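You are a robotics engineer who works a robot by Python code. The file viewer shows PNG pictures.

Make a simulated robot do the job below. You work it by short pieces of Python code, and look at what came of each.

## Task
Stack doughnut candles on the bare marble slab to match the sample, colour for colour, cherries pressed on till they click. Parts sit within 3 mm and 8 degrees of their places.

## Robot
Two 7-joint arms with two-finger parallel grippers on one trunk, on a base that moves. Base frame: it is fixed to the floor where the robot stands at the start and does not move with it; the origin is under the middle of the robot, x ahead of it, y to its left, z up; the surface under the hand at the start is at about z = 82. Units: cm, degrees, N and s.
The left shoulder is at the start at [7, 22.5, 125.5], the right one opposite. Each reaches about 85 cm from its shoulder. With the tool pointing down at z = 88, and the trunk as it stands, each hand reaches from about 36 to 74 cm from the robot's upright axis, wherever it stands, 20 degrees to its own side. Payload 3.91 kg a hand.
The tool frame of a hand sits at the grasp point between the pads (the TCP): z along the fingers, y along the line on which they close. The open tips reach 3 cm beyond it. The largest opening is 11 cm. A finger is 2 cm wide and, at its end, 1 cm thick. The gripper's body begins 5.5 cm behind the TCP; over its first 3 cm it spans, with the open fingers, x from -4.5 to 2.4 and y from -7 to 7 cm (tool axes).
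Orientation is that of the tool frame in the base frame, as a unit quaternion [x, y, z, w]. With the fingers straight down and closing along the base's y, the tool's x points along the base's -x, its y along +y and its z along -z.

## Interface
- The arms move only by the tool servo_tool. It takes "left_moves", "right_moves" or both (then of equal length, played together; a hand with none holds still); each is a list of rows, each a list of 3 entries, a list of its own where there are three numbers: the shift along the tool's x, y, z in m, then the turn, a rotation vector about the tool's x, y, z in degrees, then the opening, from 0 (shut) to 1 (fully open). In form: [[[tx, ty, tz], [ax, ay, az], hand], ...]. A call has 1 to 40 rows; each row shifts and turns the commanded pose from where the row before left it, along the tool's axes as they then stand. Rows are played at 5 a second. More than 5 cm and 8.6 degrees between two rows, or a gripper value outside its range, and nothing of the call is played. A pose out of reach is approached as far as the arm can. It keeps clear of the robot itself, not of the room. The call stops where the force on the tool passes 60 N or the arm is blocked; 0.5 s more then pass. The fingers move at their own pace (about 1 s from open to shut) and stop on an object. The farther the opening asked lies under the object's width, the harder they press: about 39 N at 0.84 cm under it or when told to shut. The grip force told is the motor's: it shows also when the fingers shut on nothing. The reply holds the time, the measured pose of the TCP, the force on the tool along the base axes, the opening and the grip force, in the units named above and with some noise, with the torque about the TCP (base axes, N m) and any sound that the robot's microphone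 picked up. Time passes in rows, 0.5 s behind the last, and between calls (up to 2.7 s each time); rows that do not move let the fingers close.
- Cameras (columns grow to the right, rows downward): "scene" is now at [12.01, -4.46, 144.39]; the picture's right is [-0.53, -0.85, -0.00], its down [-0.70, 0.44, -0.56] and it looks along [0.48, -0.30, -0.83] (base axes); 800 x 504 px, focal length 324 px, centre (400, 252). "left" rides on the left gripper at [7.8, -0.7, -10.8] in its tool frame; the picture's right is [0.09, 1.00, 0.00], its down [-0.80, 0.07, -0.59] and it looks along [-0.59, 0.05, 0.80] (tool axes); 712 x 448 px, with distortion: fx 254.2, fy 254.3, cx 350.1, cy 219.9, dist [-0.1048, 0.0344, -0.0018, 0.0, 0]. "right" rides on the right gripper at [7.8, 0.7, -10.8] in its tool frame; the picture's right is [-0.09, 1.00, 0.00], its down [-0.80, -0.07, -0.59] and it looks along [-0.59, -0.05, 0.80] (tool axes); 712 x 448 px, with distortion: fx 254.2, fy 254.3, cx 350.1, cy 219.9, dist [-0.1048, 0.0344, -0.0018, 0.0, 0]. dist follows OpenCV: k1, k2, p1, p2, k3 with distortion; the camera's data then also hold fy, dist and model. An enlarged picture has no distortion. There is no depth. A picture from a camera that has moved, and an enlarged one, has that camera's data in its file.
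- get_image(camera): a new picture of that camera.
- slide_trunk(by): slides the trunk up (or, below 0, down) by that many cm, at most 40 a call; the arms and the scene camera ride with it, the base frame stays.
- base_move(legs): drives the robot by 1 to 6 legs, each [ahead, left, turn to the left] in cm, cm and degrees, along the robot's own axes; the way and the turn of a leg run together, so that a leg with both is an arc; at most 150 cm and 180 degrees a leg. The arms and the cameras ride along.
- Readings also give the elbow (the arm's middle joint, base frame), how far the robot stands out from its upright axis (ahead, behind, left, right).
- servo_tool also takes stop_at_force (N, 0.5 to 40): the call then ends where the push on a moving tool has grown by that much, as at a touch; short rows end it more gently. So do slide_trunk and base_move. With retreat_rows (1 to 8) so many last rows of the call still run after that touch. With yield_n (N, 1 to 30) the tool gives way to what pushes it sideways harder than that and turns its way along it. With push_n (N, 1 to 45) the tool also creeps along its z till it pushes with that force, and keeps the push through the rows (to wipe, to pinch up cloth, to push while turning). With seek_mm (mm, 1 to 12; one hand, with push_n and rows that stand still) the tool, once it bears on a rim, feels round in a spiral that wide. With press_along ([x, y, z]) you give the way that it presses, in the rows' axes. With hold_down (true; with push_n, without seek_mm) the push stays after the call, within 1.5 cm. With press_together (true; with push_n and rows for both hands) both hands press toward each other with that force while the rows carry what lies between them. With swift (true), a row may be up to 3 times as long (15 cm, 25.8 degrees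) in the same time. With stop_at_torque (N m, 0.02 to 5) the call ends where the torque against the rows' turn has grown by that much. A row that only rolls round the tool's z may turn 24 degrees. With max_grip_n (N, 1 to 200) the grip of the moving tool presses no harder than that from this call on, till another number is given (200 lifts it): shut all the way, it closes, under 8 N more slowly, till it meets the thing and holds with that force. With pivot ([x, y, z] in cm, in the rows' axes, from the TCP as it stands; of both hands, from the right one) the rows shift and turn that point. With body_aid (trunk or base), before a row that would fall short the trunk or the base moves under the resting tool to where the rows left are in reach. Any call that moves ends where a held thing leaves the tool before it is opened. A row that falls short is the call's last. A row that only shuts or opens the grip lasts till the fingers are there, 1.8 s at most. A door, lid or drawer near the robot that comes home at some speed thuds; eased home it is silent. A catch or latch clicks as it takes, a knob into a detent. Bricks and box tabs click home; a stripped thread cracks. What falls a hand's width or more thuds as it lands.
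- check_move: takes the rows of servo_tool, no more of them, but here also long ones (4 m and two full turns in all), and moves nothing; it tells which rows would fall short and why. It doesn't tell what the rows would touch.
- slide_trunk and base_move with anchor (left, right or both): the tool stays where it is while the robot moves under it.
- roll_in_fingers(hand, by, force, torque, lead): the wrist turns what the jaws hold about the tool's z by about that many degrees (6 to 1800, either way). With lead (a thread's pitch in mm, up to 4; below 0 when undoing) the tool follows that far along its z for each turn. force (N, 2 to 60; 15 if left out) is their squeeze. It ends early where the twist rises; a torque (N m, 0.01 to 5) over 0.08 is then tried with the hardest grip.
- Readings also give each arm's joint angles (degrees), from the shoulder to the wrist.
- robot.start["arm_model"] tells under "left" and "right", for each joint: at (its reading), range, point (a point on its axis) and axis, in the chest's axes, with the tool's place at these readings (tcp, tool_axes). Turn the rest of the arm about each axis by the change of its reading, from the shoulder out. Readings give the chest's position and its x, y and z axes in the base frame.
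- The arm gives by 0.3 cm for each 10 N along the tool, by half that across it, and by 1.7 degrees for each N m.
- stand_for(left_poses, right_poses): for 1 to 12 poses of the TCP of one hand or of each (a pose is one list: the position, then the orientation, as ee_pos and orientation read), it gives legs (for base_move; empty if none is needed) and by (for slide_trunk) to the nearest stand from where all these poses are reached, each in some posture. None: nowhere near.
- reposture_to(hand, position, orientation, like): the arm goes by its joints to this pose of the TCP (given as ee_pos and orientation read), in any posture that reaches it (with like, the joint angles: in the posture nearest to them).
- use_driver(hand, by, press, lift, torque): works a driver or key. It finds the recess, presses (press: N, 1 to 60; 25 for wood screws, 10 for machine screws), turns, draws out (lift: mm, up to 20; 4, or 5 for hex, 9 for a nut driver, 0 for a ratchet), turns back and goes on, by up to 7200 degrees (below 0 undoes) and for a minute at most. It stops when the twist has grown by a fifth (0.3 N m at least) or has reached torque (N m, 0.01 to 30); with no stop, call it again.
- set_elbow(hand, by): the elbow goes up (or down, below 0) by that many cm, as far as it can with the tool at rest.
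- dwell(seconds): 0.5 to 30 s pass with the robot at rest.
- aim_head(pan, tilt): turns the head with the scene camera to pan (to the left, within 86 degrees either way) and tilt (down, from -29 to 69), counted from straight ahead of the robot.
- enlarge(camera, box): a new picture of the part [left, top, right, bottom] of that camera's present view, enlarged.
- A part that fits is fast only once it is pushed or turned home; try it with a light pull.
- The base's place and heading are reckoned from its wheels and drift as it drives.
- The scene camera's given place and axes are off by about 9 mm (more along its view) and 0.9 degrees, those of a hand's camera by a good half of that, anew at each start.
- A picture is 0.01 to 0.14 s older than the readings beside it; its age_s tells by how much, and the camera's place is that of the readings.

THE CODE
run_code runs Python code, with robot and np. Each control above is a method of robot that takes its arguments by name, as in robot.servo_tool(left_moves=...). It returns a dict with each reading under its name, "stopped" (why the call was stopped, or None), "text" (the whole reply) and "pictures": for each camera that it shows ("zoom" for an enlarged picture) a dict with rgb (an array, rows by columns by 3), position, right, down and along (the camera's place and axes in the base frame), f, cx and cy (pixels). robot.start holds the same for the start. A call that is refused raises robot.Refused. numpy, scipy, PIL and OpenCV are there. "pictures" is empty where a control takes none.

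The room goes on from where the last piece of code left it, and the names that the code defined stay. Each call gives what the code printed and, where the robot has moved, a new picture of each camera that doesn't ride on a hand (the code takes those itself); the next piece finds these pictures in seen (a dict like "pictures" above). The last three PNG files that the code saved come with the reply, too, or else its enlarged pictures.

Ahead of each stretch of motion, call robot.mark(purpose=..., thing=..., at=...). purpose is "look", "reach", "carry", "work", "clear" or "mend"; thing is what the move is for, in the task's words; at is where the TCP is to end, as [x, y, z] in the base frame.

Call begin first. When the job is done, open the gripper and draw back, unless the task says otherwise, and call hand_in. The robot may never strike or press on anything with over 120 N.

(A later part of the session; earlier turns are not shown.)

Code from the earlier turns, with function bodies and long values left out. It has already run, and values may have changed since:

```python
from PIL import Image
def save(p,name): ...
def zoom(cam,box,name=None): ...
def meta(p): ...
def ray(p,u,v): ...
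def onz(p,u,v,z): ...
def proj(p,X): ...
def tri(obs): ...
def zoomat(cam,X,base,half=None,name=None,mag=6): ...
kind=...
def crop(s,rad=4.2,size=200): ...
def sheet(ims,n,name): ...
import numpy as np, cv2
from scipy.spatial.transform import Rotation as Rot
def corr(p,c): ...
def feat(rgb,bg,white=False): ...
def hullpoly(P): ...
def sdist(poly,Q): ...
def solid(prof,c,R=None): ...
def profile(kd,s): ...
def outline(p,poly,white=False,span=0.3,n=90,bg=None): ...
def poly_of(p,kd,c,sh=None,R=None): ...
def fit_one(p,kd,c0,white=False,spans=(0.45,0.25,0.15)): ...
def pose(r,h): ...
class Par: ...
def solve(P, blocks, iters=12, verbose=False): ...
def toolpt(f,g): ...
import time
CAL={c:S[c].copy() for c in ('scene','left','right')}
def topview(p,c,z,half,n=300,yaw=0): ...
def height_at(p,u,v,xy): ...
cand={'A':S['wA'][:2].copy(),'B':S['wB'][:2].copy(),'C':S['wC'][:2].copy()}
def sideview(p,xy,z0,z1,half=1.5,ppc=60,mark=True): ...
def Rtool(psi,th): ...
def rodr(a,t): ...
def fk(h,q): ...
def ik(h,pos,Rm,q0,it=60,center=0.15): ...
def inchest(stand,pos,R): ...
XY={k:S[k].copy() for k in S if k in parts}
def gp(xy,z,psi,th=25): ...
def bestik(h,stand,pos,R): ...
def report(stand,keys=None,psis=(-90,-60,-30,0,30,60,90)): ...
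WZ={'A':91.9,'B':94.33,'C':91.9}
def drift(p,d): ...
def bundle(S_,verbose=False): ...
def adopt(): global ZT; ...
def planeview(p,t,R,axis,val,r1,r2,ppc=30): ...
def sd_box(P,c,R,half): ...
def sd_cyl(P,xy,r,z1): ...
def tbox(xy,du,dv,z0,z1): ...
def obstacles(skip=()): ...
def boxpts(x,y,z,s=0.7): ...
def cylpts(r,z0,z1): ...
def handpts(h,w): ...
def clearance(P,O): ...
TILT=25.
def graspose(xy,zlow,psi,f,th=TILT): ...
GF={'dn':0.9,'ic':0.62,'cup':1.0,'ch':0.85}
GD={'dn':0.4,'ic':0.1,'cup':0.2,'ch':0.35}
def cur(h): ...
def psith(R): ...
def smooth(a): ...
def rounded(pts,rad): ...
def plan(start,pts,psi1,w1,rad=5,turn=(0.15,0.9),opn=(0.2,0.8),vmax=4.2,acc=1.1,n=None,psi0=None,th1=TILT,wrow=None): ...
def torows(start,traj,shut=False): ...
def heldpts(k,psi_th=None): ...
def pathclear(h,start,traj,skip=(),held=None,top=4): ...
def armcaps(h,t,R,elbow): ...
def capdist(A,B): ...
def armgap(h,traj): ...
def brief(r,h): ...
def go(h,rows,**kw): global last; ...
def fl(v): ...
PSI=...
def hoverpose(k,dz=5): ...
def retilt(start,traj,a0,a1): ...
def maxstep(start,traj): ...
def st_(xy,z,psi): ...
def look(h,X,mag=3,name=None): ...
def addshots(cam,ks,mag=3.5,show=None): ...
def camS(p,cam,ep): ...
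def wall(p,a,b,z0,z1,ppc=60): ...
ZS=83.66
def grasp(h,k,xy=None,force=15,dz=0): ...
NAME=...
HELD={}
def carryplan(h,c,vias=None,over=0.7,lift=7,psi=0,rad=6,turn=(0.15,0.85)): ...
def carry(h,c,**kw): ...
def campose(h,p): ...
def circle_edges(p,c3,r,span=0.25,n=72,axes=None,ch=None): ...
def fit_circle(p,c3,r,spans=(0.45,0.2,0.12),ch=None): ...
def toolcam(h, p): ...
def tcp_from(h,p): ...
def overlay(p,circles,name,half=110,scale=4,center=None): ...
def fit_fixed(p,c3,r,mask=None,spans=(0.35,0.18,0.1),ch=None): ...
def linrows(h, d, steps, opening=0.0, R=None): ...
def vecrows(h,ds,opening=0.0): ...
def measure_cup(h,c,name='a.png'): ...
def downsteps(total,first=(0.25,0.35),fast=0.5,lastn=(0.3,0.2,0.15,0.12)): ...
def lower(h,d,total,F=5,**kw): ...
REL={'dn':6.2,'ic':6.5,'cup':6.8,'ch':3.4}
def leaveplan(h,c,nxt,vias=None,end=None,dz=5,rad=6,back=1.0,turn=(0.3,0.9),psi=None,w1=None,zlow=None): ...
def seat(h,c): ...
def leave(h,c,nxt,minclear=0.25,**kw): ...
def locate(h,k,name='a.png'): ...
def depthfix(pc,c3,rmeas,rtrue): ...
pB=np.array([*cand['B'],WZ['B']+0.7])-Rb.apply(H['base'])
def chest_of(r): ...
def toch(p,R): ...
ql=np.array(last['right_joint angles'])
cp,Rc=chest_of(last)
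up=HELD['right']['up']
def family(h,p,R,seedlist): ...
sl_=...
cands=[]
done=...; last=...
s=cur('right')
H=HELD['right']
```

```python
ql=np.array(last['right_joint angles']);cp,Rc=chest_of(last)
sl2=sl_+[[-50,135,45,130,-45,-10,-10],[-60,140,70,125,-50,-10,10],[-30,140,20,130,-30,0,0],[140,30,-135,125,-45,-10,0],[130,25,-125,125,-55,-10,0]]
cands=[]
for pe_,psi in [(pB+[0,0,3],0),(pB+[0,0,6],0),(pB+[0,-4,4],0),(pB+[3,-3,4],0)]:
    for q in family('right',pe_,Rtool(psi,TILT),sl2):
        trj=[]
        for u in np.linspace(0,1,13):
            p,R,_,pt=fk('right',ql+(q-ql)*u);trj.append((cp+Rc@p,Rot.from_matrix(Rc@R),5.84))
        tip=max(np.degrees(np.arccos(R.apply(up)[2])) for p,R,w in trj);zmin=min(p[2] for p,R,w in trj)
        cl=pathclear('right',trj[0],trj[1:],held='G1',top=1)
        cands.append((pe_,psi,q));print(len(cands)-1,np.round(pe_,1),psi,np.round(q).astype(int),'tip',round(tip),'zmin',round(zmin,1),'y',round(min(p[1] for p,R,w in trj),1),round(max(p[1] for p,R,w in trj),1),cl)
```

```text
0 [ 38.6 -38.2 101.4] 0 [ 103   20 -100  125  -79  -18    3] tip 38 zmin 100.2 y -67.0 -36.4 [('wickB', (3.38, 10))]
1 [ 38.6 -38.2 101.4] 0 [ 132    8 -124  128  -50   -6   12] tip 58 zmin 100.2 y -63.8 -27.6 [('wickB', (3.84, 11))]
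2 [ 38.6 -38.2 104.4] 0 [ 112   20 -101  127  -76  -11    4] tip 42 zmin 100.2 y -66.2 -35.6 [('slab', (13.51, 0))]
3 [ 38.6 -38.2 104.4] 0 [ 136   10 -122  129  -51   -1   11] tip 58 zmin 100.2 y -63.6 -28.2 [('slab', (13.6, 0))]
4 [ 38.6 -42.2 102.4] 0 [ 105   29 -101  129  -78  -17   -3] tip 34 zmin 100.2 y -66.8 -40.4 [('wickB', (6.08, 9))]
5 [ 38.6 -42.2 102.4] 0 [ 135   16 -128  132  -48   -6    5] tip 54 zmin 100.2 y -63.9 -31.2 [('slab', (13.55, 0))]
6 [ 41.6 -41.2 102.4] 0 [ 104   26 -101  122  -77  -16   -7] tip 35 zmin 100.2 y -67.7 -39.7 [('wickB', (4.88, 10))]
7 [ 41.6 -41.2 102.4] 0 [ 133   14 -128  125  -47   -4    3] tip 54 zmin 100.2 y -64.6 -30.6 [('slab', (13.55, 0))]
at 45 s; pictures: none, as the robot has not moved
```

```python
s=cur('right');H=HELD['right'];t0=time.time()
for psi in (15,22,30,40):
    R=Rtool(psi,TILT);pC=np.array([*cand['C'],WZ['C']+0.7])-R.apply(H['base'])
    tr=plan(s,[pC+[-0.2,-0.5,2],pC],psi,s[2],rad=3,turn=(0,0.9))
    tr2=tr+[(pC-[0,0,x],R,5.8) for x in np.arange(0.5,9,0.5)]+[(pC-[0,0,x],R,5.8) for x in (6,3,0,-2)]
    print(psi,len(tr),robot.check_move(right_moves=torows(s,tr2,True))['text'][:200])
    for z in (0,8.8):
        q,e,m,pt=ik('right',*toch(pC-[0,0,z],R),ql,center=0.3);print('   ',np.round(q),round(e,2),round(m))
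print(time.time()-t0)
```

```text
15 6 right hand would fall short: row 14, 16, 18, 20, 22 (row 14: joint 1, 2 at its end (1 is at the shoulder); short by 0.6 cm and 0.0 degrees; another posture of the arm reaches the last pose; with body_
    [-61. 146.  47. 130. -43. -19. -31.] 0.07 1
    [-65. 146.  38. 123. -29. -28. -38.] 10.89 1
22 5 right hand would fall short: row 16, 18, 19, 20, 21, 22 (row 16: joint 1, 2 at its end (1 is at the shoulder); short by 0.6 cm and 0.0 degrees; another posture of the arm reaches the last pose; with b
    [-59. 144.  44. 130. -38. -16. -41.] 0.0 3
    [-65. 146.  36. 123. -25. -25. -47.] 9.09 1
30 5 right hand would fall short: row 18, 19, 20, 21, 22 (row 18: joint 1, 2 at its end (1 is at the shoulder); short by 0.4 cm and 0.0 degrees; another posture of the arm reaches the last pose; with body_
    [-58. 143.  41. 130. -34. -13. -52.] 0.0 4
    [-65. 146.  34. 122. -21. -21. -58.] 7.39 1
40 8 right hand would fall short: row 23, 24, 25 (row 23: joint 1, 2 at its end (1 is at the shoulder); short by 0.5 cm and 0.0 degrees; another posture of the arm reaches the last pose; with body_aid the 
    [-57. 141.  39. 128. -30.  -7. -64.] 0.0 6
    [-65. 146.  32. 120. -17. -15. -69.] 5.84 1
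1.5448412895202637
at 45 s; pictures: scene
```

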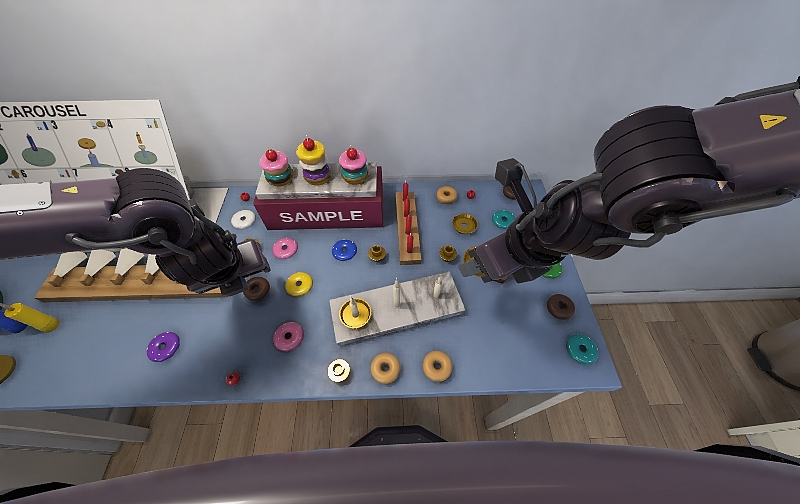

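```python
s=cur('right');Rb=Rtool(0,TILT);pB=np.array([*cand['B'],WZ['B']+0.7])-Rb.apply(H['base'])
def detour(v,psi,vm=3.5):
    t1=plan(s,[v],psi,s[2],turn=(0,1),vmax=vm)
    t2=plan(t1[-1],[[0.5*(v[0]+37),0.5*(v[1]-44),max(v[2],97)],[37.5,-43,99.8],pB],0,s[2],turn=(0.2,0.95),vmax=vm)
    return t1+t2
res=[];t0=time.time()
for v in [(x,y,z) for y in (-58,-64,-70,-76) for x in (24,29,35) for z in (90,96)]:
    for psi in (15,45):
        tr=detour(np.array(v,float),psi)
        if len(tr)>37: continue
        tx=robot.check_move(right_moves=torows(s,tr+[(pB-[0,0,x],Rb,5.8) for x in (4,8,11)],True))['text']
        ok=tx=='every row is in reach';res.append((v,psi,len(tr),tx))
        print(v,psi,len(tr),tx.replace('right hand would fall short: ','')[:95])
print(time.time()-t0)
```

```text
(24, -58, 90) 15 20 row 5, 6, 7, 8, 16, 17, 18, 19, 20, 21, 22, 23 (row 5: joint 1, 4 at its end (1 is at the shoul
(24, -58, 90) 45 21 row 18, 19, 20, 21, 22, 23, 24 (row 18: joint 1, 2 at its end (1 is at the shoulder); short by 
(24, -58, 96) 15 19 row 4, 5, 6, 7, 8, 14, 15, 16, 17, 18, 19, 20, 21, 22 (row 4: joint 1, 4 at its end (1 is at th
(24, -58, 96) 45 21 row 4, 5, 6, 7, 8, 16, 17, 18, 19, 20, 21, 22, 23, 24 (row 4: joint 1, 4 at its end (1 is at th
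(29, -58, 90) 15 19 row 16, 17, 18, 19, 20, 21, 22 (row 16: joint 1, 2 at its end (1 is at the shoulder); short by 
(29, -58, 90) 45 21 row 18, 19, 20, 21, 22, 23, 24 (row 18: joint 1, 2 at its end (1 is at the shoulder); short by 
(29, -58, 96) 15 16 row 5, 13, 14, 15, 16, 17, 18, 19 (row 5: joint 1, 4 at its end (1 is at the shoulder); short b
(29, -58, 96) 45 21 row 18, 19, 20, 22, 23, 24 (row 18: joint 1, 2 at its end (1 is at the shoulder); short by 2.5 
(35, -58, 90) 15 17 row 14, 15, 16, 17, 18, 19, 20 (row 14: joint 1, 2 at its end (1 is at the shoulder); short by 
(35, -58, 90) 45 21 row 18, 19, 20, 22, 23, 24 (row 18: joint 1, 2 at its end (1 is at the shoulder); short by 2.4 
(35, -58, 96) 15 15 row 12, 13, 14, 15, 16, 17, 18 (row 12: joint 1, 2 at its end (1 is at the shoulder); short by 
(35, -58, 96) 45 21 row 17, 18, 19, 20, 22, 23, 24 (row 17: joint 1, 2 at its end (1 is at the shoulder); short by 
(24, -64, 90) 15 22 row 15 (row 15: joint 4, 5 at its end (1 is at the shoulder); short by 3.2 cm and 2.0 degrees; 
(24, -64, 90) 45 22 row 19, 20, 21, 22, 23, 24, 25 (row 19: joint 1, 2 at its end (1 is at the shoulder); short by 
(24, -64, 96) 15 21 row 5, 6, 7, 8, 16, 17, 18, 19, 20, 21, 22, 23, 24 (row 5: joint 1, 4 at its end (1 is at the s
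(24, -64, 96) 45 22 row 19, 20, 21, 22, 23, 24, 25 (row 19: joint 1, 2 at its end (1 is at the shoulder); short by 
(29, -64, 90) 15 21 every row is in reach
(29, -64, 90) 45 22 row 19, 20, 21, 22, 23, 24, 25 (row 19: joint 1, 2 at its end (1 is at the shoulder); short by 
(29, -64, 96) 15 20 every row is in reach
(29, -64, 96) 45 21 every row is in reach
(35, -64, 90) 15 20 row 17, 18, 19, 20, 21, 22, 23 (row 17: joint 1, 2 at its end (1 is at the shoulder); short by 
(35, -64, 90) 45 21 row 18, 19, 20, 21, 22, 23, 24 (row 18: joint 1, 2 at its end (1 is at the shoulder); short by 
(35, -64, 96) 15 18 row 15, 16, 17, 18, 19, 20, 21 (row 15: joint 1, 2 at its end (1 is at the shoulder); short by 
(35, -64, 96) 45 21 row 18, 19, 20, 21, 22, 23, 24 (row 18: joint 1, 2 at its end (1 is at the shoulder); short by 
(24, -70, 90) 15 25 every row is in reach
(24, -70, 90) 45 25 row 22, 23, 24, 25, 26, 27, 28 (row 22: joint 1, 2 at its end (1 is at the shoulder); short by 
(24, -70, 96) 15 24 every row is in reach
(24, -70, 96) 45 24 row 21, 22, 23, 24, 25, 26, 27 (row 21: joint 1, 2 at its end (1 is at the shoulder); short by 
(29, -70, 90) 15 24 every row is in reach
(29, -70, 90) 45 24 every row is in reach
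(29, -70, 96) 15 22 every row is in reach
(29, -70, 96) 45 22 every row is in reach
(35, -70, 90) 15 23 row 20, 21, 22, 23, 24, 25, 26 (row 20: joint 1, 2 at its end (1 is at the shoulder); short by 
(35, -70, 90) 45 23 row 20, 21, 22, 23, 24, 25, 26 (row 20: joint 1, 2 at its end (1 is at the shoulder); short by 
(35, -70, 96) 15 22 row 19, 20, 21, 22, 23, 24, 25 (row 19: joint 1, 2 at its end (1 is at the shoulder); short by 
(35, -70, 96) 45 22 row 19, 20, 21, 22, 23, 24, 25 (row 19: joint 1, 2 at its end (1 is at the shoulder); short by 
(24, -76, 90) 15 28 row 25, 26, 27, 28, 29, 30, 31 (row 25: joint 1, 2 at its end (1 is at the shoulder); short by 
(24, -76, 90) 45 28 row 25, 26, 27, 28, 29, 30, 31 (row 25: joint 1, 2 at its end (1 is at the shoulder); short by 
(24, -76, 96) 15 26 every row is in reach
(24, -76, 96) 45 26 row 23, 24, 25, 26, 27, 28, 29 (row 23: joint 1, 2 at its end (1 is at the shoulder); short by 
(29, -76, 90) 15 26 row 23, 24, 25, 26, 27, 28, 29 (row 23: joint 1, 2 at its end (1 is at the shoulder); short by 
(29, -76, 90) 45 26 row 23, 24, 25, 26, 27, 28, 29 (row 23: joint 1, 2 at its end (1 is at the shoulder); short by 
(29, -76, 96) 15 26 row 23, 24, 25, 26, 27, 28, 29 (row 23: joint 1, 2 at its end (1 is at the shoulder); short by 
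(29, -76, 96) 45 26 every row is in reach
(35, -76, 90) 15 26 row 23, 24, 25, 26, 27, 28, 29 (row 23: joint 1, 2 at its end (1 is at the shoulder); short by 
(35, -76, 90) 45 26 row 23, 24, 25, 26, 27, 28, 29 (row 23: joint 1, 2 at its end (1 is at the shoulder); short by 
(35, -76, 96) 15 26 row 23, 24, 25, 26, 27, 28, 29 (row 23: joint 1, 2 at its end (1 is at the shoulder); short by 
(35, -76, 96) 45 26 row 23, 24, 25, 26, 27, 28, 29 (row 23: joint 1, 2 at its end (1 is at the shoulder); short by 
23.50392246246338
at 45 s; pictures: scene
```

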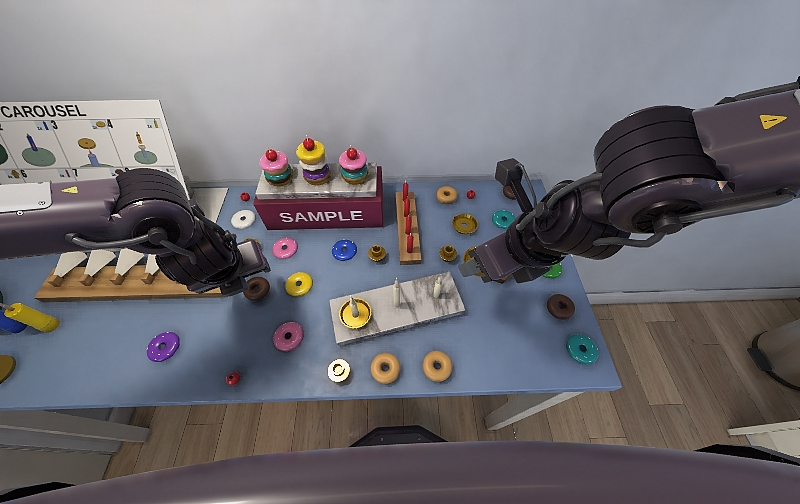

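```python
good=None
for v in ([29,-67,94.5],[29,-65,95.5],[29,-70,94],[29,-64,96]):
    tr=detour(np.array(v,float),15)
    tx=robot.check_move(right_moves=torows(s,tr+[(pB-[0,0,x],Rb,5.8) for x in (4,8,11)],True))['text'];print(v,len(tr),tx)
    if tx=='every row is in reach': good=v;break
print(pathclear('right',s,tr,held='G1'))
t1=plan(s,[good],15,s[2],turn=(0,1),vmax=3.5)
robot.mark(purpose="mend",thing="gold cup",at=fl(good));go('right',torows(s,t1,True))
s=cur('right');v=np.array(good)
tr=plan(s,[[0.5*(v[0]+37),0.5*(v[1]-44),97],[37.5,-43,99.8],pB],0,s[2],turn=(0.2,0.95),vmax=3.5)
tx=robot.check_move(right_moves=torows(s,tr+[(pB-[0,0,x],Rb,5.8) for x in (4,8,11)],True))['text'];print(tx,pathclear('right',s,tr,held='G1'))
if tx=='every row is in reach':
    robot.mark(purpose="carry",thing="gold cup",at=fl(pB));go('right',torows(s,tr,True));print(pB)
    d,zb=measure_cup('right','B')
    t,R=pose(last,'right');za=look('right',t+R.apply(HELD['right']['base']),3,'b.png')
```

```text
[29, -67, 94.5] 22 right hand would fall short: row 19, 20, 21, 22, 23, 24, 25 (row 19: joint 1, 2 at its end (1 is at the shoulder); short by 2.6 cm and 2.0 degrees; another posture of the arm reaches the last pose; with body_aid the robot looks for a place from which the rows are in reach)
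[29, -65, 95.5] 20 every row is in reach
[('wickB', (1.09, 18)), ('neckB', (1.91, 19)), ('wickC', (3.47, 14)), ('stemB', (3.69, 19))]
right t 46.9 pos [ 28.89 -65.27  95.53] psi/th [15.1 25.4] w 5.84 grip 14.8 F [-0.1, -0.5, -0.6] M [-0.06, 0.01, -0.03] q [-37, 67, 32, 137, -72, -19, -91] stopped None chest z 125.14
   >> right joints allow a turn about the tool's z of: [260.0, -80.0]
every row is in reach [('wickB', (1.09, 10)), ('neckB', (1.91, 11)), ('wickC', (3.47, 6)), ('stemB', (3.69, 11))]
right t 50.7 pos [ 38.6  -37.92  98.42] psi/th [ 0.2 24.8] w 5.84 grip 14.5 F [-0.5, 0.1, -0.8] M [-0.01, 0.04, -0.01] q [101, 18, -104, 124, -76, -22, 2] stopped None chest z 125.33
   >> right joints allow a turn about the tool's z of: [170.0, -180.0]
[ 38.59962343 -38.15494728  98.3925347 ]
hole [ 39.683 -37.827  95.122] 0.663 floor [ 39.686 -37.829  95.122] 2.463 0.0016 pred [ 39.68 -37.83  94.92] shoulder [ 39.603 -37.63   91.272] 11 19 cam-read [ 0.11  0.05 -0.01]
offset [-0.083  0.198] bottom z 94.93
at 51 s; pictures: scene, a.png, b.png
```

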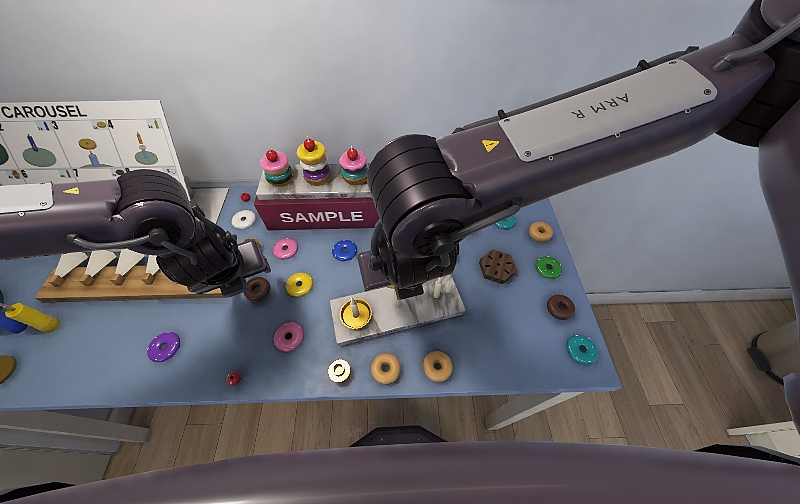

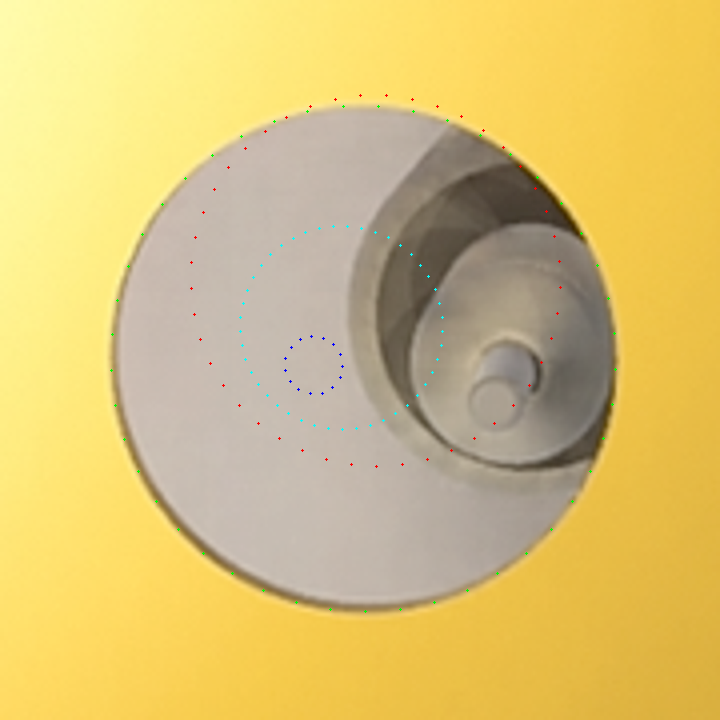

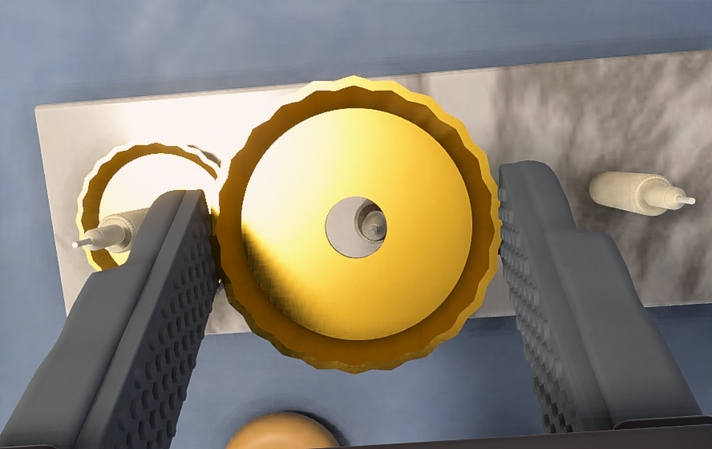

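```python
src=r'''
def find_candle(pc,xy0,zw,holes,span=0.55):
    rgb=np.log(np.asarray(pc['rgb']).astype('float32')+12);rgb=cv2.GaussianBlur(rgb,(0,0),0.9)
    gx=cv2.Sobel(rgb,cv2.CV_32F,1,0)/8;gy=cv2.Sobel(rgb,cv2.CV_32F,0,1)/8
    H,W=rgb.shape[:2];mask=np.ones((H,W),'uint8')
    for c3,r in holes:
        m=np.zeros((H,W),'uint8');cv2.fillPoly(m,[np.round(proj(pc,solid([[r,0]],c3))).astype(np.int32)],1);mask&=m
    o=np.array(pc['position']);a0=np.arctan2(xy0[1]-o[1],xy0[0]-o[0])
    pts=[];nr=[];wt=[];above=[]
    zh=max([c[2] for c,r in holes]) if holes else -1
    for r,dz,arc,n,w in ((0.08,0,(-180,180),20,1.5),(0.3,-1.2,(-90,90),24,1),(0.3,-2.83,(110,250),12,0.5),(0.5,-2.83,(-100,100),24,0.6),(0.6,-2.93,(-90,90),28,0.8)):
        for a in a0+np.radians(np.linspace(*arc,n)):
            pts.append([r*np.cos(a),r*np.sin(a),zw+dz]);nr.append([np.cos(a),np.sin(a),0]);wt.append(w);above.append(zw+dz>zh)
    pts=np.array(pts);nr=np.array(nr);wt=np.array(wt);above=np.array(above)
    c0=np.array([xy0[0],xy0[1],0]);n2=proj(pc,pts+c0+nr*0.01)-proj(pc,pts+c0);n2/=np.linalg.norm(n2,axis=1)[:,None]
    def score(C):
        X=pts[None]+np.c_[C,np.zeros(len(C))][:,None];uv=proj(pc,X.reshape(-1,3)).reshape(len(C),-1,2).astype('float32')-0.5
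        a=cv2.remap(gx,uv[...,0],uv[...,1],cv2.INTER_LINEAR);b=cv2.remap(gy,uv[...,0],uv[...,1],cv2.INTER_LINEAR);m=np.maximum(cv2.remap(mask,uv[...,0],uv[...,1],cv2.INTER_NEAREST),above[None])
        gn=np.linalg.norm(a*n2[None,:,0,None]+b*n2[None,:,1,None],axis=2);gt=np.linalg.norm(-a*n2[None,:,1,None]+b*n2[None,:,0,None],axis=2)
        return (m*wt*(np.sqrt(np.minimum(gn,0.12))-np.sqrt(np.minimum(gt,0.12)))).sum(1)
    g=np.arange(-span,span+.001,0.0125);C=np.stack(np.meshgrid(g,g),-1).reshape(-1,2)+xy0[:2];sc_=score(C);b=C[np.argmax(sc_)]
    second=sc_[np.linalg.norm(C-b,axis=1)>0.08].max()
    g=np.arange(-0.02,0.021,0.003);C=np.stack(np.meshgrid(g,g),-1).reshape(-1,2)+b;s2=score(C)
    return C[np.argmax(s2)],float(s2.max()),float(second)
'''
open('vis3.py','w').write(src);exec(src)
def measure_cup(h,c,name='a.png'):
    t,R=pose(last,h);hb=t+R.apply(HELD[h]['base']);z=look(h,hb,6);pc=corr(z,CAL[h]);t_,R_=tcp_from(h,z);hb=t_+R_.apply(HELD[h]['base'])
    hc,hr,e,Q=fit_circle(pc,hb+[0,0,0.2],0.66,spans=(0.3,0.15))
    fc,fr,e2,Q=fit_circle(pc,hc,2.46,spans=(0.08,0.04))
    zw=WZ[c]+(t_[2]-t[2])/2
    xy,s1,s2=find_candle(pc,(fc[:2]+cand[c])/2,zw,[(fc,0.62)])
    print('hole',np.round(hc,3),round(hr,3),'floor',np.round(fc,3),round(fr,3),round(e2,4),'pred',np.round(hb,2),'candle',np.round(xy,3),round(s1,1),round(s2,1),'cam-read',np.round(t_-t,2))
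    overlay(pc,[(fc,0.66,(0,255,0)),([*xy,zw-2.93],0.6,(255,0,0)),([*xy,zw],0.08,(0,0,255)),([*xy,zw-1.2],0.3,(0,255,255))],name,half=90,scale=3)
    d=xy-fc[:2];zb=(hb[2]+t[2]+R.apply(HELD[h]['base'])[2])/2;print('offset',np.round(d,3),'bottom z',round(zb,2));return d,zb
d,zb=measure_cup('right','B')
```

```text
hole [ 39.684 -37.827  95.122] 0.663 floor [ 39.685 -37.828  95.122] 2.463 0.0019 pred [ 39.68 -37.83  94.92] candle [ 39.466 -38.12 ] 12.6 4.9 cam-read [ 0.11  0.05 -0.01]
offset [-0.219 -0.292] bottom z 94.93
at 51 s; pictures: a.png
```

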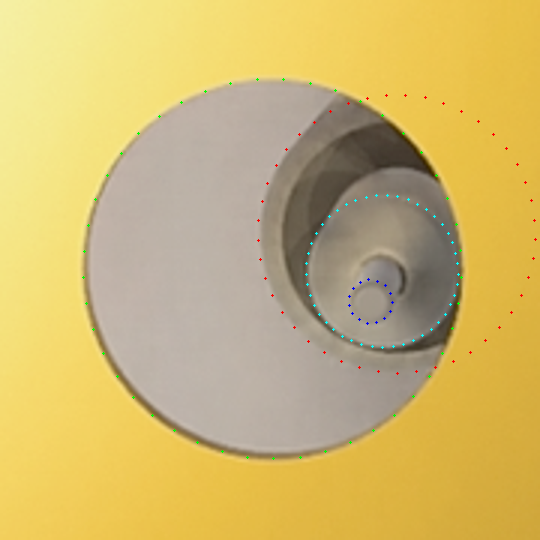

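```python
def thread(h,c,d,zb,above=0.45):
    dz=(WZ[c]-2.83+above)-zb
    robot.mark(purpose="carry",thing=NAME[HELD[h]['k']],at=fl(cur(h)[0]+[d[0],d[1],seat(h,c)-zb]))
    return go(h,vecrows(h,[[d[0]*.65,d[1]*.65,dz*.12],[d[0]*.35,d[1]*.35,dz*.3],[0,0,dz*.38],[0,0,dz*.2]]))
thread('right','B',d,zb)
d,zb=measure_cup('right','B')
```

```text
right t 51.8 pos [ 38.46 -38.3   95.26] psi/th [ 0.4 24.8] w 5.84 grip 15.2 F [0.4, 0.3, -0.1] M [0.03, 0.0, -0.03] q [101, 17, -111, 123, -70, -26, 2] stopped None chest z 125.31
   >> right joints allow a turn about the tool's z of: [170.0, -190.0]
hole [ 39.432 -38.166  92.043] 0.662 floor [ 39.432 -38.167  92.043] 2.464 0.0016 pred [ 39.43 -38.17  91.84] candle [ 39.418 -38.171] 18.4 6.7 cam-read [-0.    0.09  0.07]
offset [-0.015 -0.003] bottom z 91.81
at 52 s; pictures: scene, a.png
```

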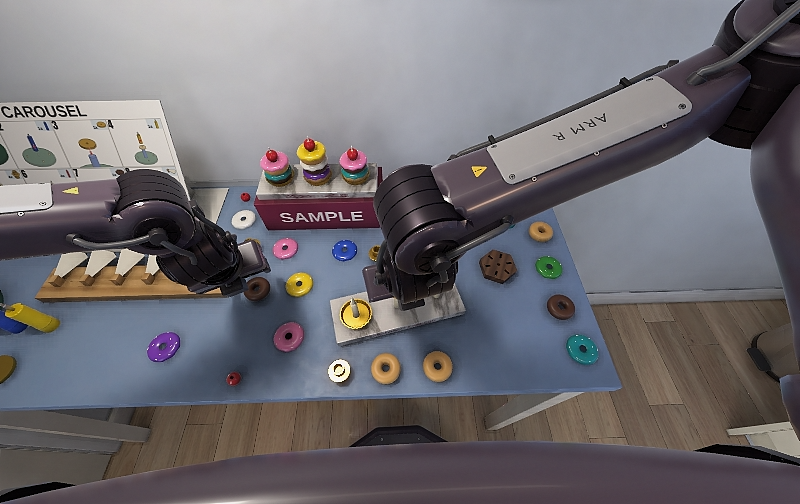

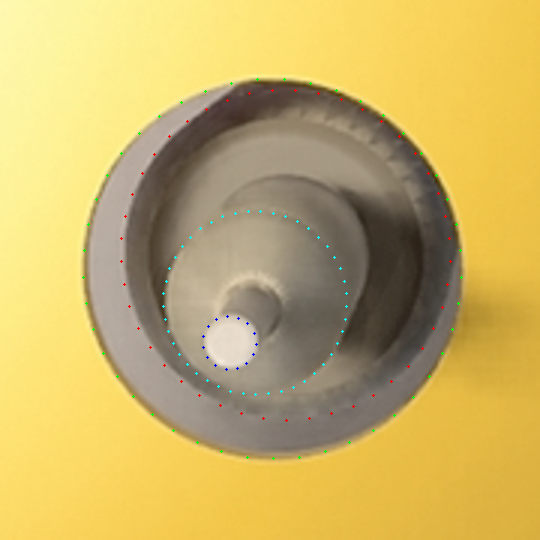

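```python
r=lower('right',d,zb-ZS+0.0)
t,R=pose(r,'right');za=look('right',t+R.apply(HELD['right']['base']),2.5,'a.png');print(tcp_from('right',za)[0])
rows,p,ck,tr=leaveplan('right','B','G2',zlow=WZ['B']+1.2,back=1.5)
```

```text
right t 56.2 pos [ 38.45 -38.21  87.2 ] psi/th [ 0.3 24.8] w 5.84 grip 15.0 F [-1.0, -0.1, 2.8] M [0.01, -0.01, -0.02] q [91, 15, -119, 115, -60, -36, -6] stopped None chest z 125.32
   >> right joints allow a turn about the tool's z of: [190.0, -190.0]
bottom now [ 39.42 -38.17  83.71]
[ 38.58788871 -38.04012969  87.28433589]
rows 15 clear [('G3', (0.71, 0)), ('slab', (0.92, 0)), ('neckB', (1.13, 0)), ('wickB', (1.24, 0)), ('stemC', (2.38, 1))] armgap 14.3
every row is in reach
at 56 s; pictures: scene, a.png
```

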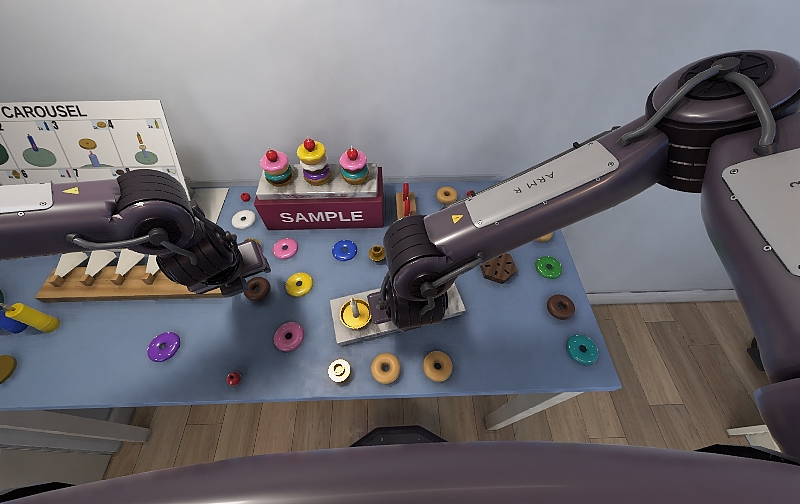

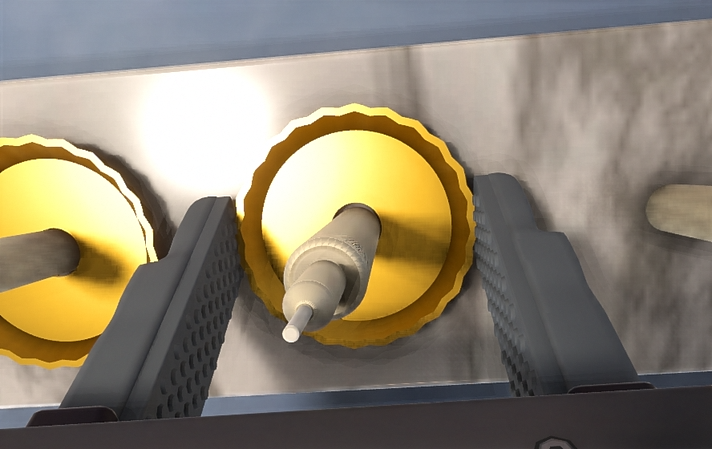

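```python
REL['ic']=6.4
_plan=plan
def plan(start,pts,psi1,w1,**kw):
    tr=_plan(start,pts,psi1,w1,**kw);w0=start[2]
    return [(p,R,w1 if abs(w-w0)>=0.3*abs(w1-w0) else w0) for p,R,w in tr]
r=leave('right','B','G2',zlow=WZ['B']+1.2,back=1.5)
xy=locate('right','G2')
```

```text
rows 15 clear [('G3', (0.71, 0)), ('slab', (0.92, 0)), ('neckB', (1.13, 0)), ('wickB', (1.24, 0)), ('stemC', (2.38, 1))] armgap 14.3
every row is in reach
right t 59.9 pos [ 54.86 -58.98  90.19] psi/th [ 0. 25.] w 7.52 grip 0.0 F [-0.8, 0.1, -0.3] M [-0.02, -0.01, -0.02] q [96, 39, -118, 91, -46, -12, -52] stopped None chest z 125.1
   >> right joints allow a turn about the tool's z of: [360.0, -130.0]
aim [ 54.85 -58.78  90.28]
G2 seen [ 55.72 -58.87] map [ 55.85 -58.78] cam-read [ 0.1  -0.05 -0.1 ] (np.float64(2.432), 0.0025)
at 60 s; pictures: scene, a.png
```

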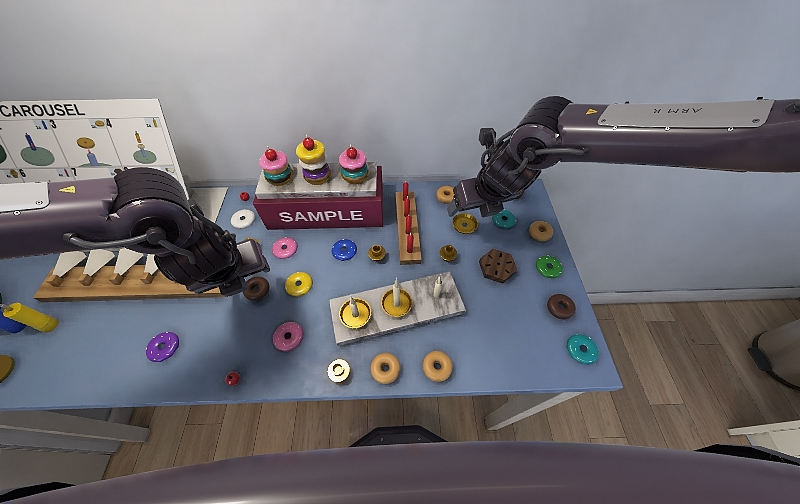

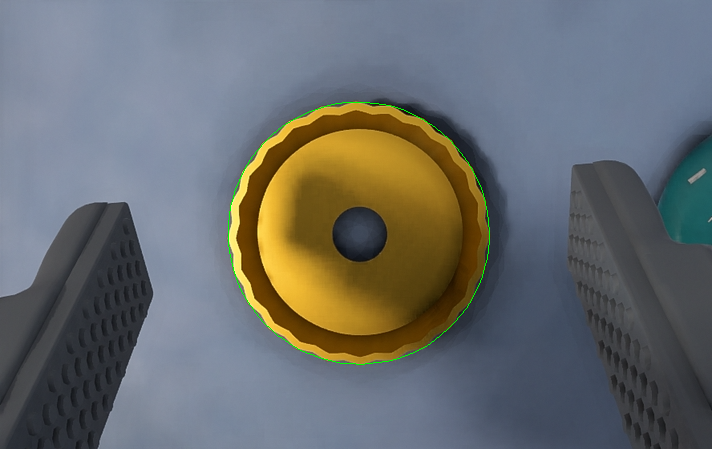

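```python
ZTT=81.72;ZS=83.72
def held_cup(h):
    t,R=pose(last,h);hb=t+R.apply(HELD[h]['base']);z=look(h,hb,3);pc=corr(z,CAL[h]);t_,R_=tcp_from(h,z);hb=t_+R_.apply(HELD[h]['base'])
    c3=fit_circle(pc,hb+[0,0,.2],0.66)[0];c3,rr_,e,Q=fit_circle(pc,c3,2.45,spans=(0.08,0.04));c3=depthfix(pc,c3,rr_,2.46)
    HELD[h]['base']=R_.inv().apply(c3-[0,0,0.2]-t_);print('held',np.round(c3,2),round(rr_,3),round(e,4),np.round(HELD[h]['base'],2))
r=grasp('right','G2',xy);assert 5.6<r['right_width']<6.1
held_cup('right')
r=carry('right','C')
d,zb=measure_cup('right','C')
```

```text
clear [('T2', (1.86, 5)), ('h3', (2.46, 5)), ('hexa', (4.12, 5)), ('rrack', (5.44, 5))]
right t 63.0 pos [ 54.51 -58.65  85.14] psi/th [-0.2 25.2] w 5.71 grip 14.2 F [0.7, 0.3, 1.9] M [-0.03, -0.01, 0.04] q [90, 36, -120, 87, -39, -15, -54] stopped None chest z 125.24
   >> right joints allow a turn about the tool's z of: [360.0, -130.0]
aim [ 54.62 -58.82  85.04]
held [ 55.55 -58.55  81.98] 2.464 0.0033 [-0.53 -0.02  3.5 ]
rows 11 clear [('wickC', (0.94, 9)), ('neckC', (1.76, 9)), ('h3', (3.02, 0)), ('T2', (3.07, 0))] armgap 21.2
every row is in reach
right t 65.5 pos [ 38.66 -46.24  95.8 ] psi/th [ 0.2 24.8] w 5.7 grip 15.0 F [0.0, -0.1, 0.1] M [-0.02, 0.02, 0.03] q [102, 36, -113, 129, -66, -27, -13] stopped None chest z 125.33
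   >> right joints allow a turn about the tool's z of: [190.0, -170.0]
aim [ 38.58 -46.16  95.88]
hole [ 39.682 -46.029  92.682] 0.66 floor [ 39.678 -46.03   92.682] 2.457 0.0014 pred [ 39.67 -46.03  92.48] candle [ 39.431 -45.974] 14.7 7.9 cam-read [0.03 0.18 0.08]
offset [-0.246  0.057] bottom z 92.44
at 66 s; pictures: scene, a.png
```

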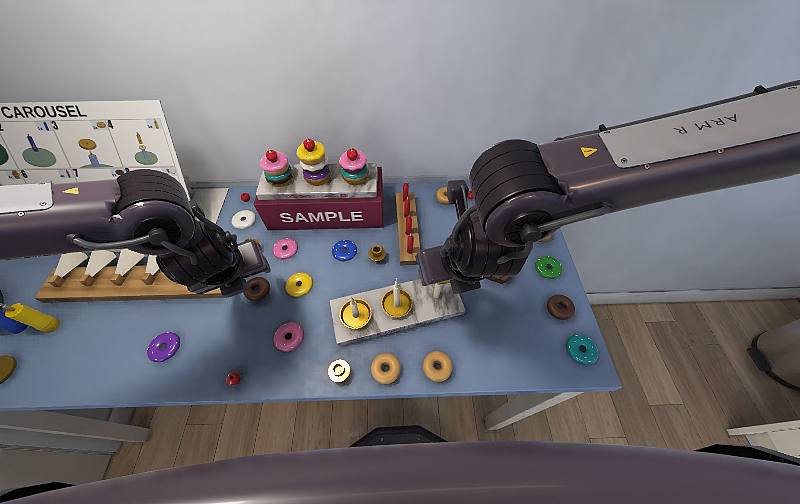

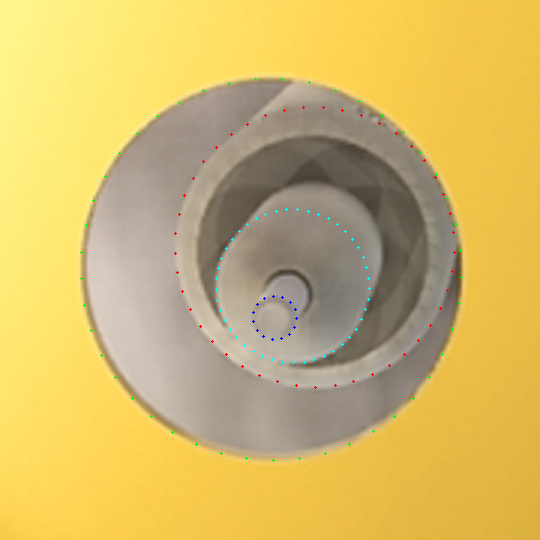

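```python
thread('right','C',d,zb)
d,zb=measure_cup('right','C')
assert np.linalg.norm(d)<0.15
r=lower('right',d,zb-ZS+0.03)
t,R=pose(r,'right');za=look('right',t+R.apply(HELD['right']['base']),2.5,'b.png');print(tcp_from('right',za)[0])
GD['dn']=0.55
for psi in (0,15,30,45):
    PSI['P1']=psi;print(psi);rows,p,ck,tr=leaveplan('right','C','P1',vias=[cur('right')[0]+[-2.5,0,6.5],[30,-44,93.5]],dz=4)
```

```text
right t 66.7 pos [ 38.5  -46.1   92.91] psi/th [ 0.2 24.8] w 5.7 grip 14.2 F [0.4, 0.5, -0.3] M [-0.03, -0.03, -0.02] q [98, 35, -116, 127, -62, -32, -16] stopped None chest z 125.34
   >> right joints allow a turn about the tool's z of: [190.0, -170.0]
hole [ 39.402 -45.996  89.72 ] 0.653 floor [ 39.39  -45.992  89.72 ] 2.457 0.0013 pred [ 39.38 -45.99  89.52] candle [ 39.36 -46.03] 18.1 7.1 cam-read [-0.1   0.07  0.01]
offset [-0.03  -0.038] bottom z 89.52
right t 69.9 pos [ 38.26 -46.21  87.02] psi/th [ 0.2 25.1] w 5.7 grip 14.9 F [-0.3, 0.9, 4.0] M [-0.04, -0.06, -0.02] q [91, 34, -121, 121, -53, -38, -23] stopped None chest z 125.1
   >> right joints allow a turn about the tool's z of: [230.0, -160.0]
bottom now [ 39.26 -46.18  83.63]
[ 38.31265371 -46.04604611  87.2760762 ]
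0
rows 9 clear [('slab', (0.67, 0)), ('G1', (0.7, 0)), ('wickC', (2.36, 0)), ('P1', (2.48, 7)), ('stemB', (2.53, 0))] armgap 22.3
every row is in reach
15
rows 9 clear [('slab', (0.67, 0)), ('G1', (0.7, 0)), ('wickC', (2.36, 0)), ('P1', (2.48, 7)), ('stemB', (2.53, 0))] armgap 22.4
every row is in reach
30
rows 13 clear [('slab', (0.42, 0)), ('G1', (0.68, 0)), ('wickC', (2.11, 0)), ('P1', (2.48, 11)), ('stemB', (2.52, 0))] armgap 22.3
every row is in reach
45
rows 16 clear [('slab', (0.34, 0)), ('G1', (0.68, 0)), ('wickC', (2.04, 0)), ('P1', (2.48, 14)), ('stemB', (2.52, 0))] armgap 22.0
every row is in reach
at 70 s; pictures: scene, a.png, b.png
```

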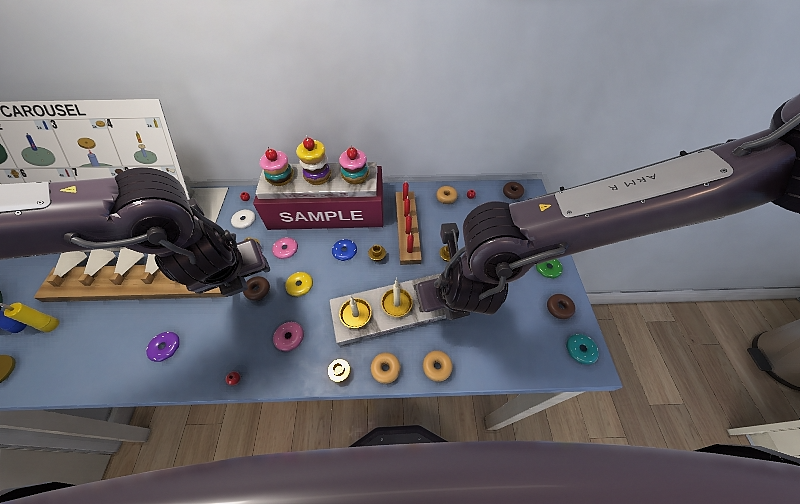

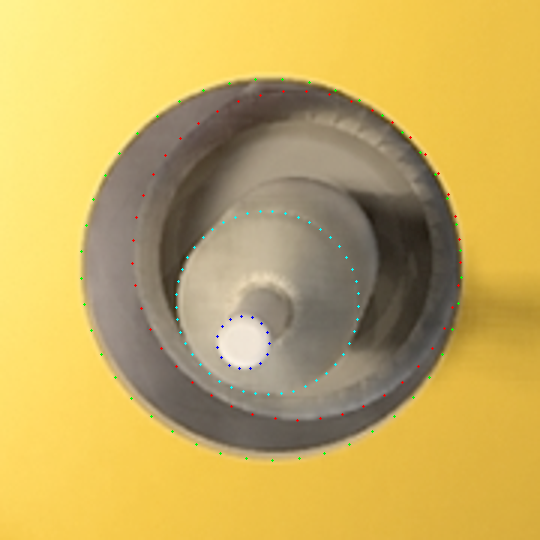

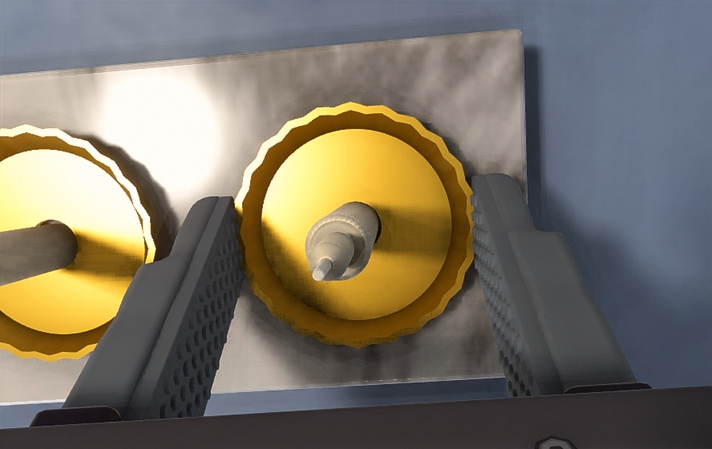

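```python
def errand(h,start,tr,k,c,first=None):
    # coarse preview: the leaving path, the grasp, and the carry to candle c
    kd=kind[k];g=graspose(XY[k],ZTT+GD[kd],PSI[k],GF[kd]);R=Rtool(PSI[k],TILT);R0=Rtool(0,TILT)
    pc_=graspose(cand[c],WZ[c]+0.7+GD[kd],0,GF[kd]);d=g[:2]-pc_[:2];d/=np.linalg.norm(d)
    t2=plan((g,R,5),[g+[0,0,7],[*(pc_[:2]+d*7),pc_[2]+1],pc_],0,5,rad=6,turn=(0.15,0.85))
    ch=list(tr)+[(g+[0,0,2],R,5),(g,R,5)]+t2+[(pc_-[0,0,4],R0,5),(pc_-[0,0,8],R0,5)]
    while len(ch)>40: ch=ch[::2]
    tx=robot.check_move(**{h+'_moves':torows(start,ch)})['text'];print('errand',k,len(tr),len(ch),tx[:220]);return tx=='every row is in reach'
PSI['P1']=15;kw=dict(vias=[cur('right')[0]+[-2.5,0,6.5],[30,-44,93.5]],dz=4)
rows,p,ck,tr=leaveplan('right','C','P1',**kw)
assert errand('right',cur('right'),tr,'P1','C')
r=leave('right','C','P1',**kw)
xy=locate('right','P1')
```

```text
rows 9 clear [('slab', (0.67, 0)), ('G1', (0.7, 0)), ('wickC', (2.36, 0)), ('P1', (2.48, 7)), ('stemB', (2.53, 0))] armgap 22.4
every row is in reach
errand P1 8 21 every row is in reach
rows 9 clear [('slab', (0.67, 0)), ('G1', (0.7, 0)), ('wickC', (2.36, 0)), ('P1', (2.48, 7)), ('stemB', (2.53, 0))] armgap 22.4
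every row is in reach
right t 73.1 pos [ 25.93 -42.37  89.72] psi/th [14.7 25. ] w 6.83 grip 0.2 F [-0.2, -0.4, 0.4] M [0.03, 0.0, 0.0] q [90, 30, -123, 142, -61, -50, -15] stopped None chest z 125.13
   >> right joints allow a turn about the tool's z of: [200.0, -170.0]
aim [ 25.96 -42.37  89.63]
P1 seen [ 26.66 -42.2 ] map [ 26.83 -42.13] cam-read [0.14 0.   0.06] (90, np.float64(-0.03), np.float64(0.17))
at 73 s; pictures: scene, a.png
```

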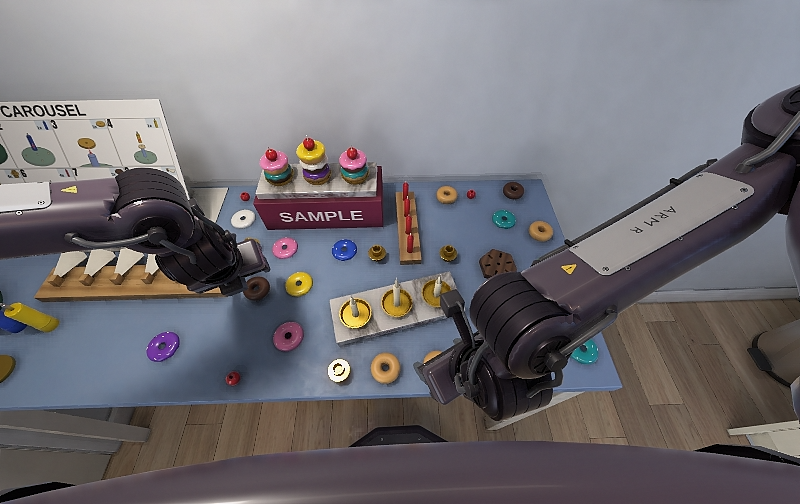

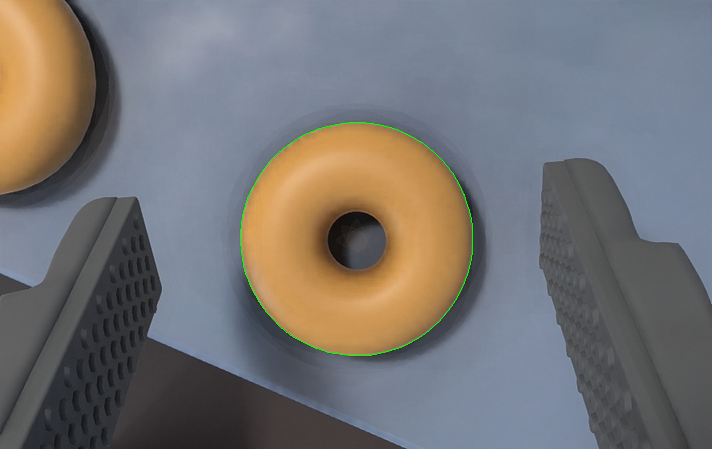

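```python
GD['dn']=0.65;GF['dn']=0.78
RING={'dn':dict(zh=1.07,rh=0.665,zo=1.07,ro=2.60),'ic':dict(zh=0.95,rh=0.66,zo=0.3,ro=2.8),'ch':dict(zh=2.0,rh=0.33,zo=1.0,ro=1.1)}
def held_ring(h,name=None,update=True):
    k=HELD[h]['k'];kd=kind[k];g=RING[kd]
    t,R=pose(last,h);hb=t+R.apply(HELD[h]['base']);z=look(h,hb+[0,0,1],4 if kd!='ch' else 8);pc=corr(z,CAL[h]);t_,R_=tcp_from(h,z);hb=t_+R_.apply(HELD[h]['base'])
    hc,hr,e,Q=fit_circle(pc,hb+[0,0,g['zh']],g['rh'],spans=(0.45,0.25,0.15) if kd!='ch' else (0.6,0.3,0.2))
    oc,orr,e2,Q=fit_circle(pc,[hc[0],hc[1],hb[2]+g['zo']],g['ro'],spans=(0.07,0.04) if kd!='ch' else (0.15,0.08))
    print(' ring: hole',np.round(hc,3),round(hr,3),round(e,4),'outer',np.round(oc,3),round(orr,3),round(e2,4),'pred',np.round(hb,2),'hole-outer',np.round(hc[:2]-oc[:2],3))
    if update: HELD[h]['base']=R_.inv().apply(np.array([hc[0],hc[1],hb[2]])-t_)
    if name: 
        im=z['rgb'].astype('uint8').copy()
        for c3,r in ((hc,hr),(oc,orr)):
            for q in proj(pc,solid([[r,0]],c3)): cv2.circle(im,tuple(int(x) for x in q),1,(0,255,0),-1)
        Image.fromarray(im).save(name)
    return pc,t_,R_,hb,hc,hr,oc,orr
def measure_ring(h,c,name='a.png'):
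    kd=kind[HELD[h]['k']];g=RING[kd];t,R=pose(last,h)
    pc,t_,R_,hb,hc,hr,oc,orr=held_ring(h,'b.png',update=False)
    z=look(h,hc,7);pc=corr(z,CAL[h]);hc,hr,e,Q=fit_circle(pc,hc,hr,spans=(0.15,0.1))
    zw=WZ[c]+(t_[2]-t[2])/2
    xy,s1,s2=find_candle(pc,hc[:2]*0.6+cand[c]*0.4,zw,[(hc,hr-0.035)])
    overlay(pc,[(hc,hr,(0,255,0)),([*xy,zw-2.93],0.6,(255,0,0)),([*xy,zw],0.08,(0,0,255)),([*xy,zw-1.2],0.3,(0,255,255))],name,half=110,scale=3)
    d=xy-hc[:2];zb=(hb[2]+t[2]+R.apply(HELD[h]['base'])[2])/2
    print('hole',np.round(hc,3),round(hr,3),round(e,4),'candle',np.round(xy,3),round(s1,1),round(s2,1),'cam-read',np.round(t_-t,2),'offset',np.round(d,3),'bottom z',round(zb,2));SC[:]=s1,s2
    return d,zb
SC=[0,0]
COFF={'left':np.array([-0.03,-0.03]),'right':np.array([-0.16,-0.03])}
def carryplan(h,c,vias=None,over=0.7,lift=7,psi=0,rad=6,turn=(0.15,0.85),pre=7):
    H=HELD[h];s=cur(h);R=Rtool(psi,TILT)
    p=np.array([*(cand[c]+COFF[h]),WZ[c]+over])-R.apply(H['base'])
    if vias is None:
        d=s[0][:2]-p[:2];L=np.linalg.norm(d);d/=L
        vias=[s[0]+[0,0,lift],[*(p[:2]+d*min(pre,L*0.5)),p[2]+1.5]]
    tr=plan(s,list(vias)+[p],psi,s[2],rad=rad,turn=turn)
    rows=torows(s,tr,shut=True);cl=pathclear(h,s,tr,held=H['k'])
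    print('rows',len(rows),'clear',cl,'armgap',armgap(h,tr))
    ck=robot.check_move(**{h+'_moves':rows})['text'];print(ck)
    if cl[0][1][0]<0.5: ck='too close'
    return rows,p,ck
r=grasp('right','P1',xy);assert 4.8<r['right_width']<5.3
held_ring('right','c.png')
r=carry('right','C',lift=9)
d,zb=measure_ring('right','C')
```

```text
clear [('P2', (2.28, 4)), ('slab', (6.08, 3)), ('rrack', (19.12, 2)), ('sbox', (30.03, 4))]
right t 75.9 pos [ 25.74 -42.42  85.47] psi/th [15.3 24.6] w 5.12 grip 14.1 F [-0.4, 0.1, 0.2] M [0.02, -0.01, -0.01] q [85, 32, -130, 136, -46, -54, -31] stopped None chest z 125.13
   >> right joints allow a turn about the tool's z of: [360.0, -160.0]
aim [ 25.76 -42.4   85.49]
 ring: hole [ 26.824 -42.214  82.839] 0.643 0.0044 outer [ 26.777 -42.2    82.839] 2.611 0.0051 pred [ 26.78 -42.22  81.77] hole-outer [ 0.047 -0.014]
rows 9 clear [('wickC', (0.8, 7)), ('neckC', (1.61, 8)), ('P2', (2.98, 0)), ('stemC', (3.47, 8))] armgap 21.1
right hand would fall short: row 4 (row 4: joint 4, 5 at its end (1 is at the shoulder); short by 0.8 cm and 1.0 degrees; another posture of the arm reaches the last pose; with body_aid the robot looks for a place from which the rows are in reach)
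Traceback (most recent call last):
  File "code58", line 43, in <module>
    r=carry('right','C',lift=9)
  File "code29", line 27, in carry
    rows,p,ck=carryplan(h,c,**kw);assert ck=='every row is in reach'
                                         ^^^^^^^^^^^^^^^^^^^^^^^^^^^
AssertionError
at 76 s; pictures: scene, c.png
```

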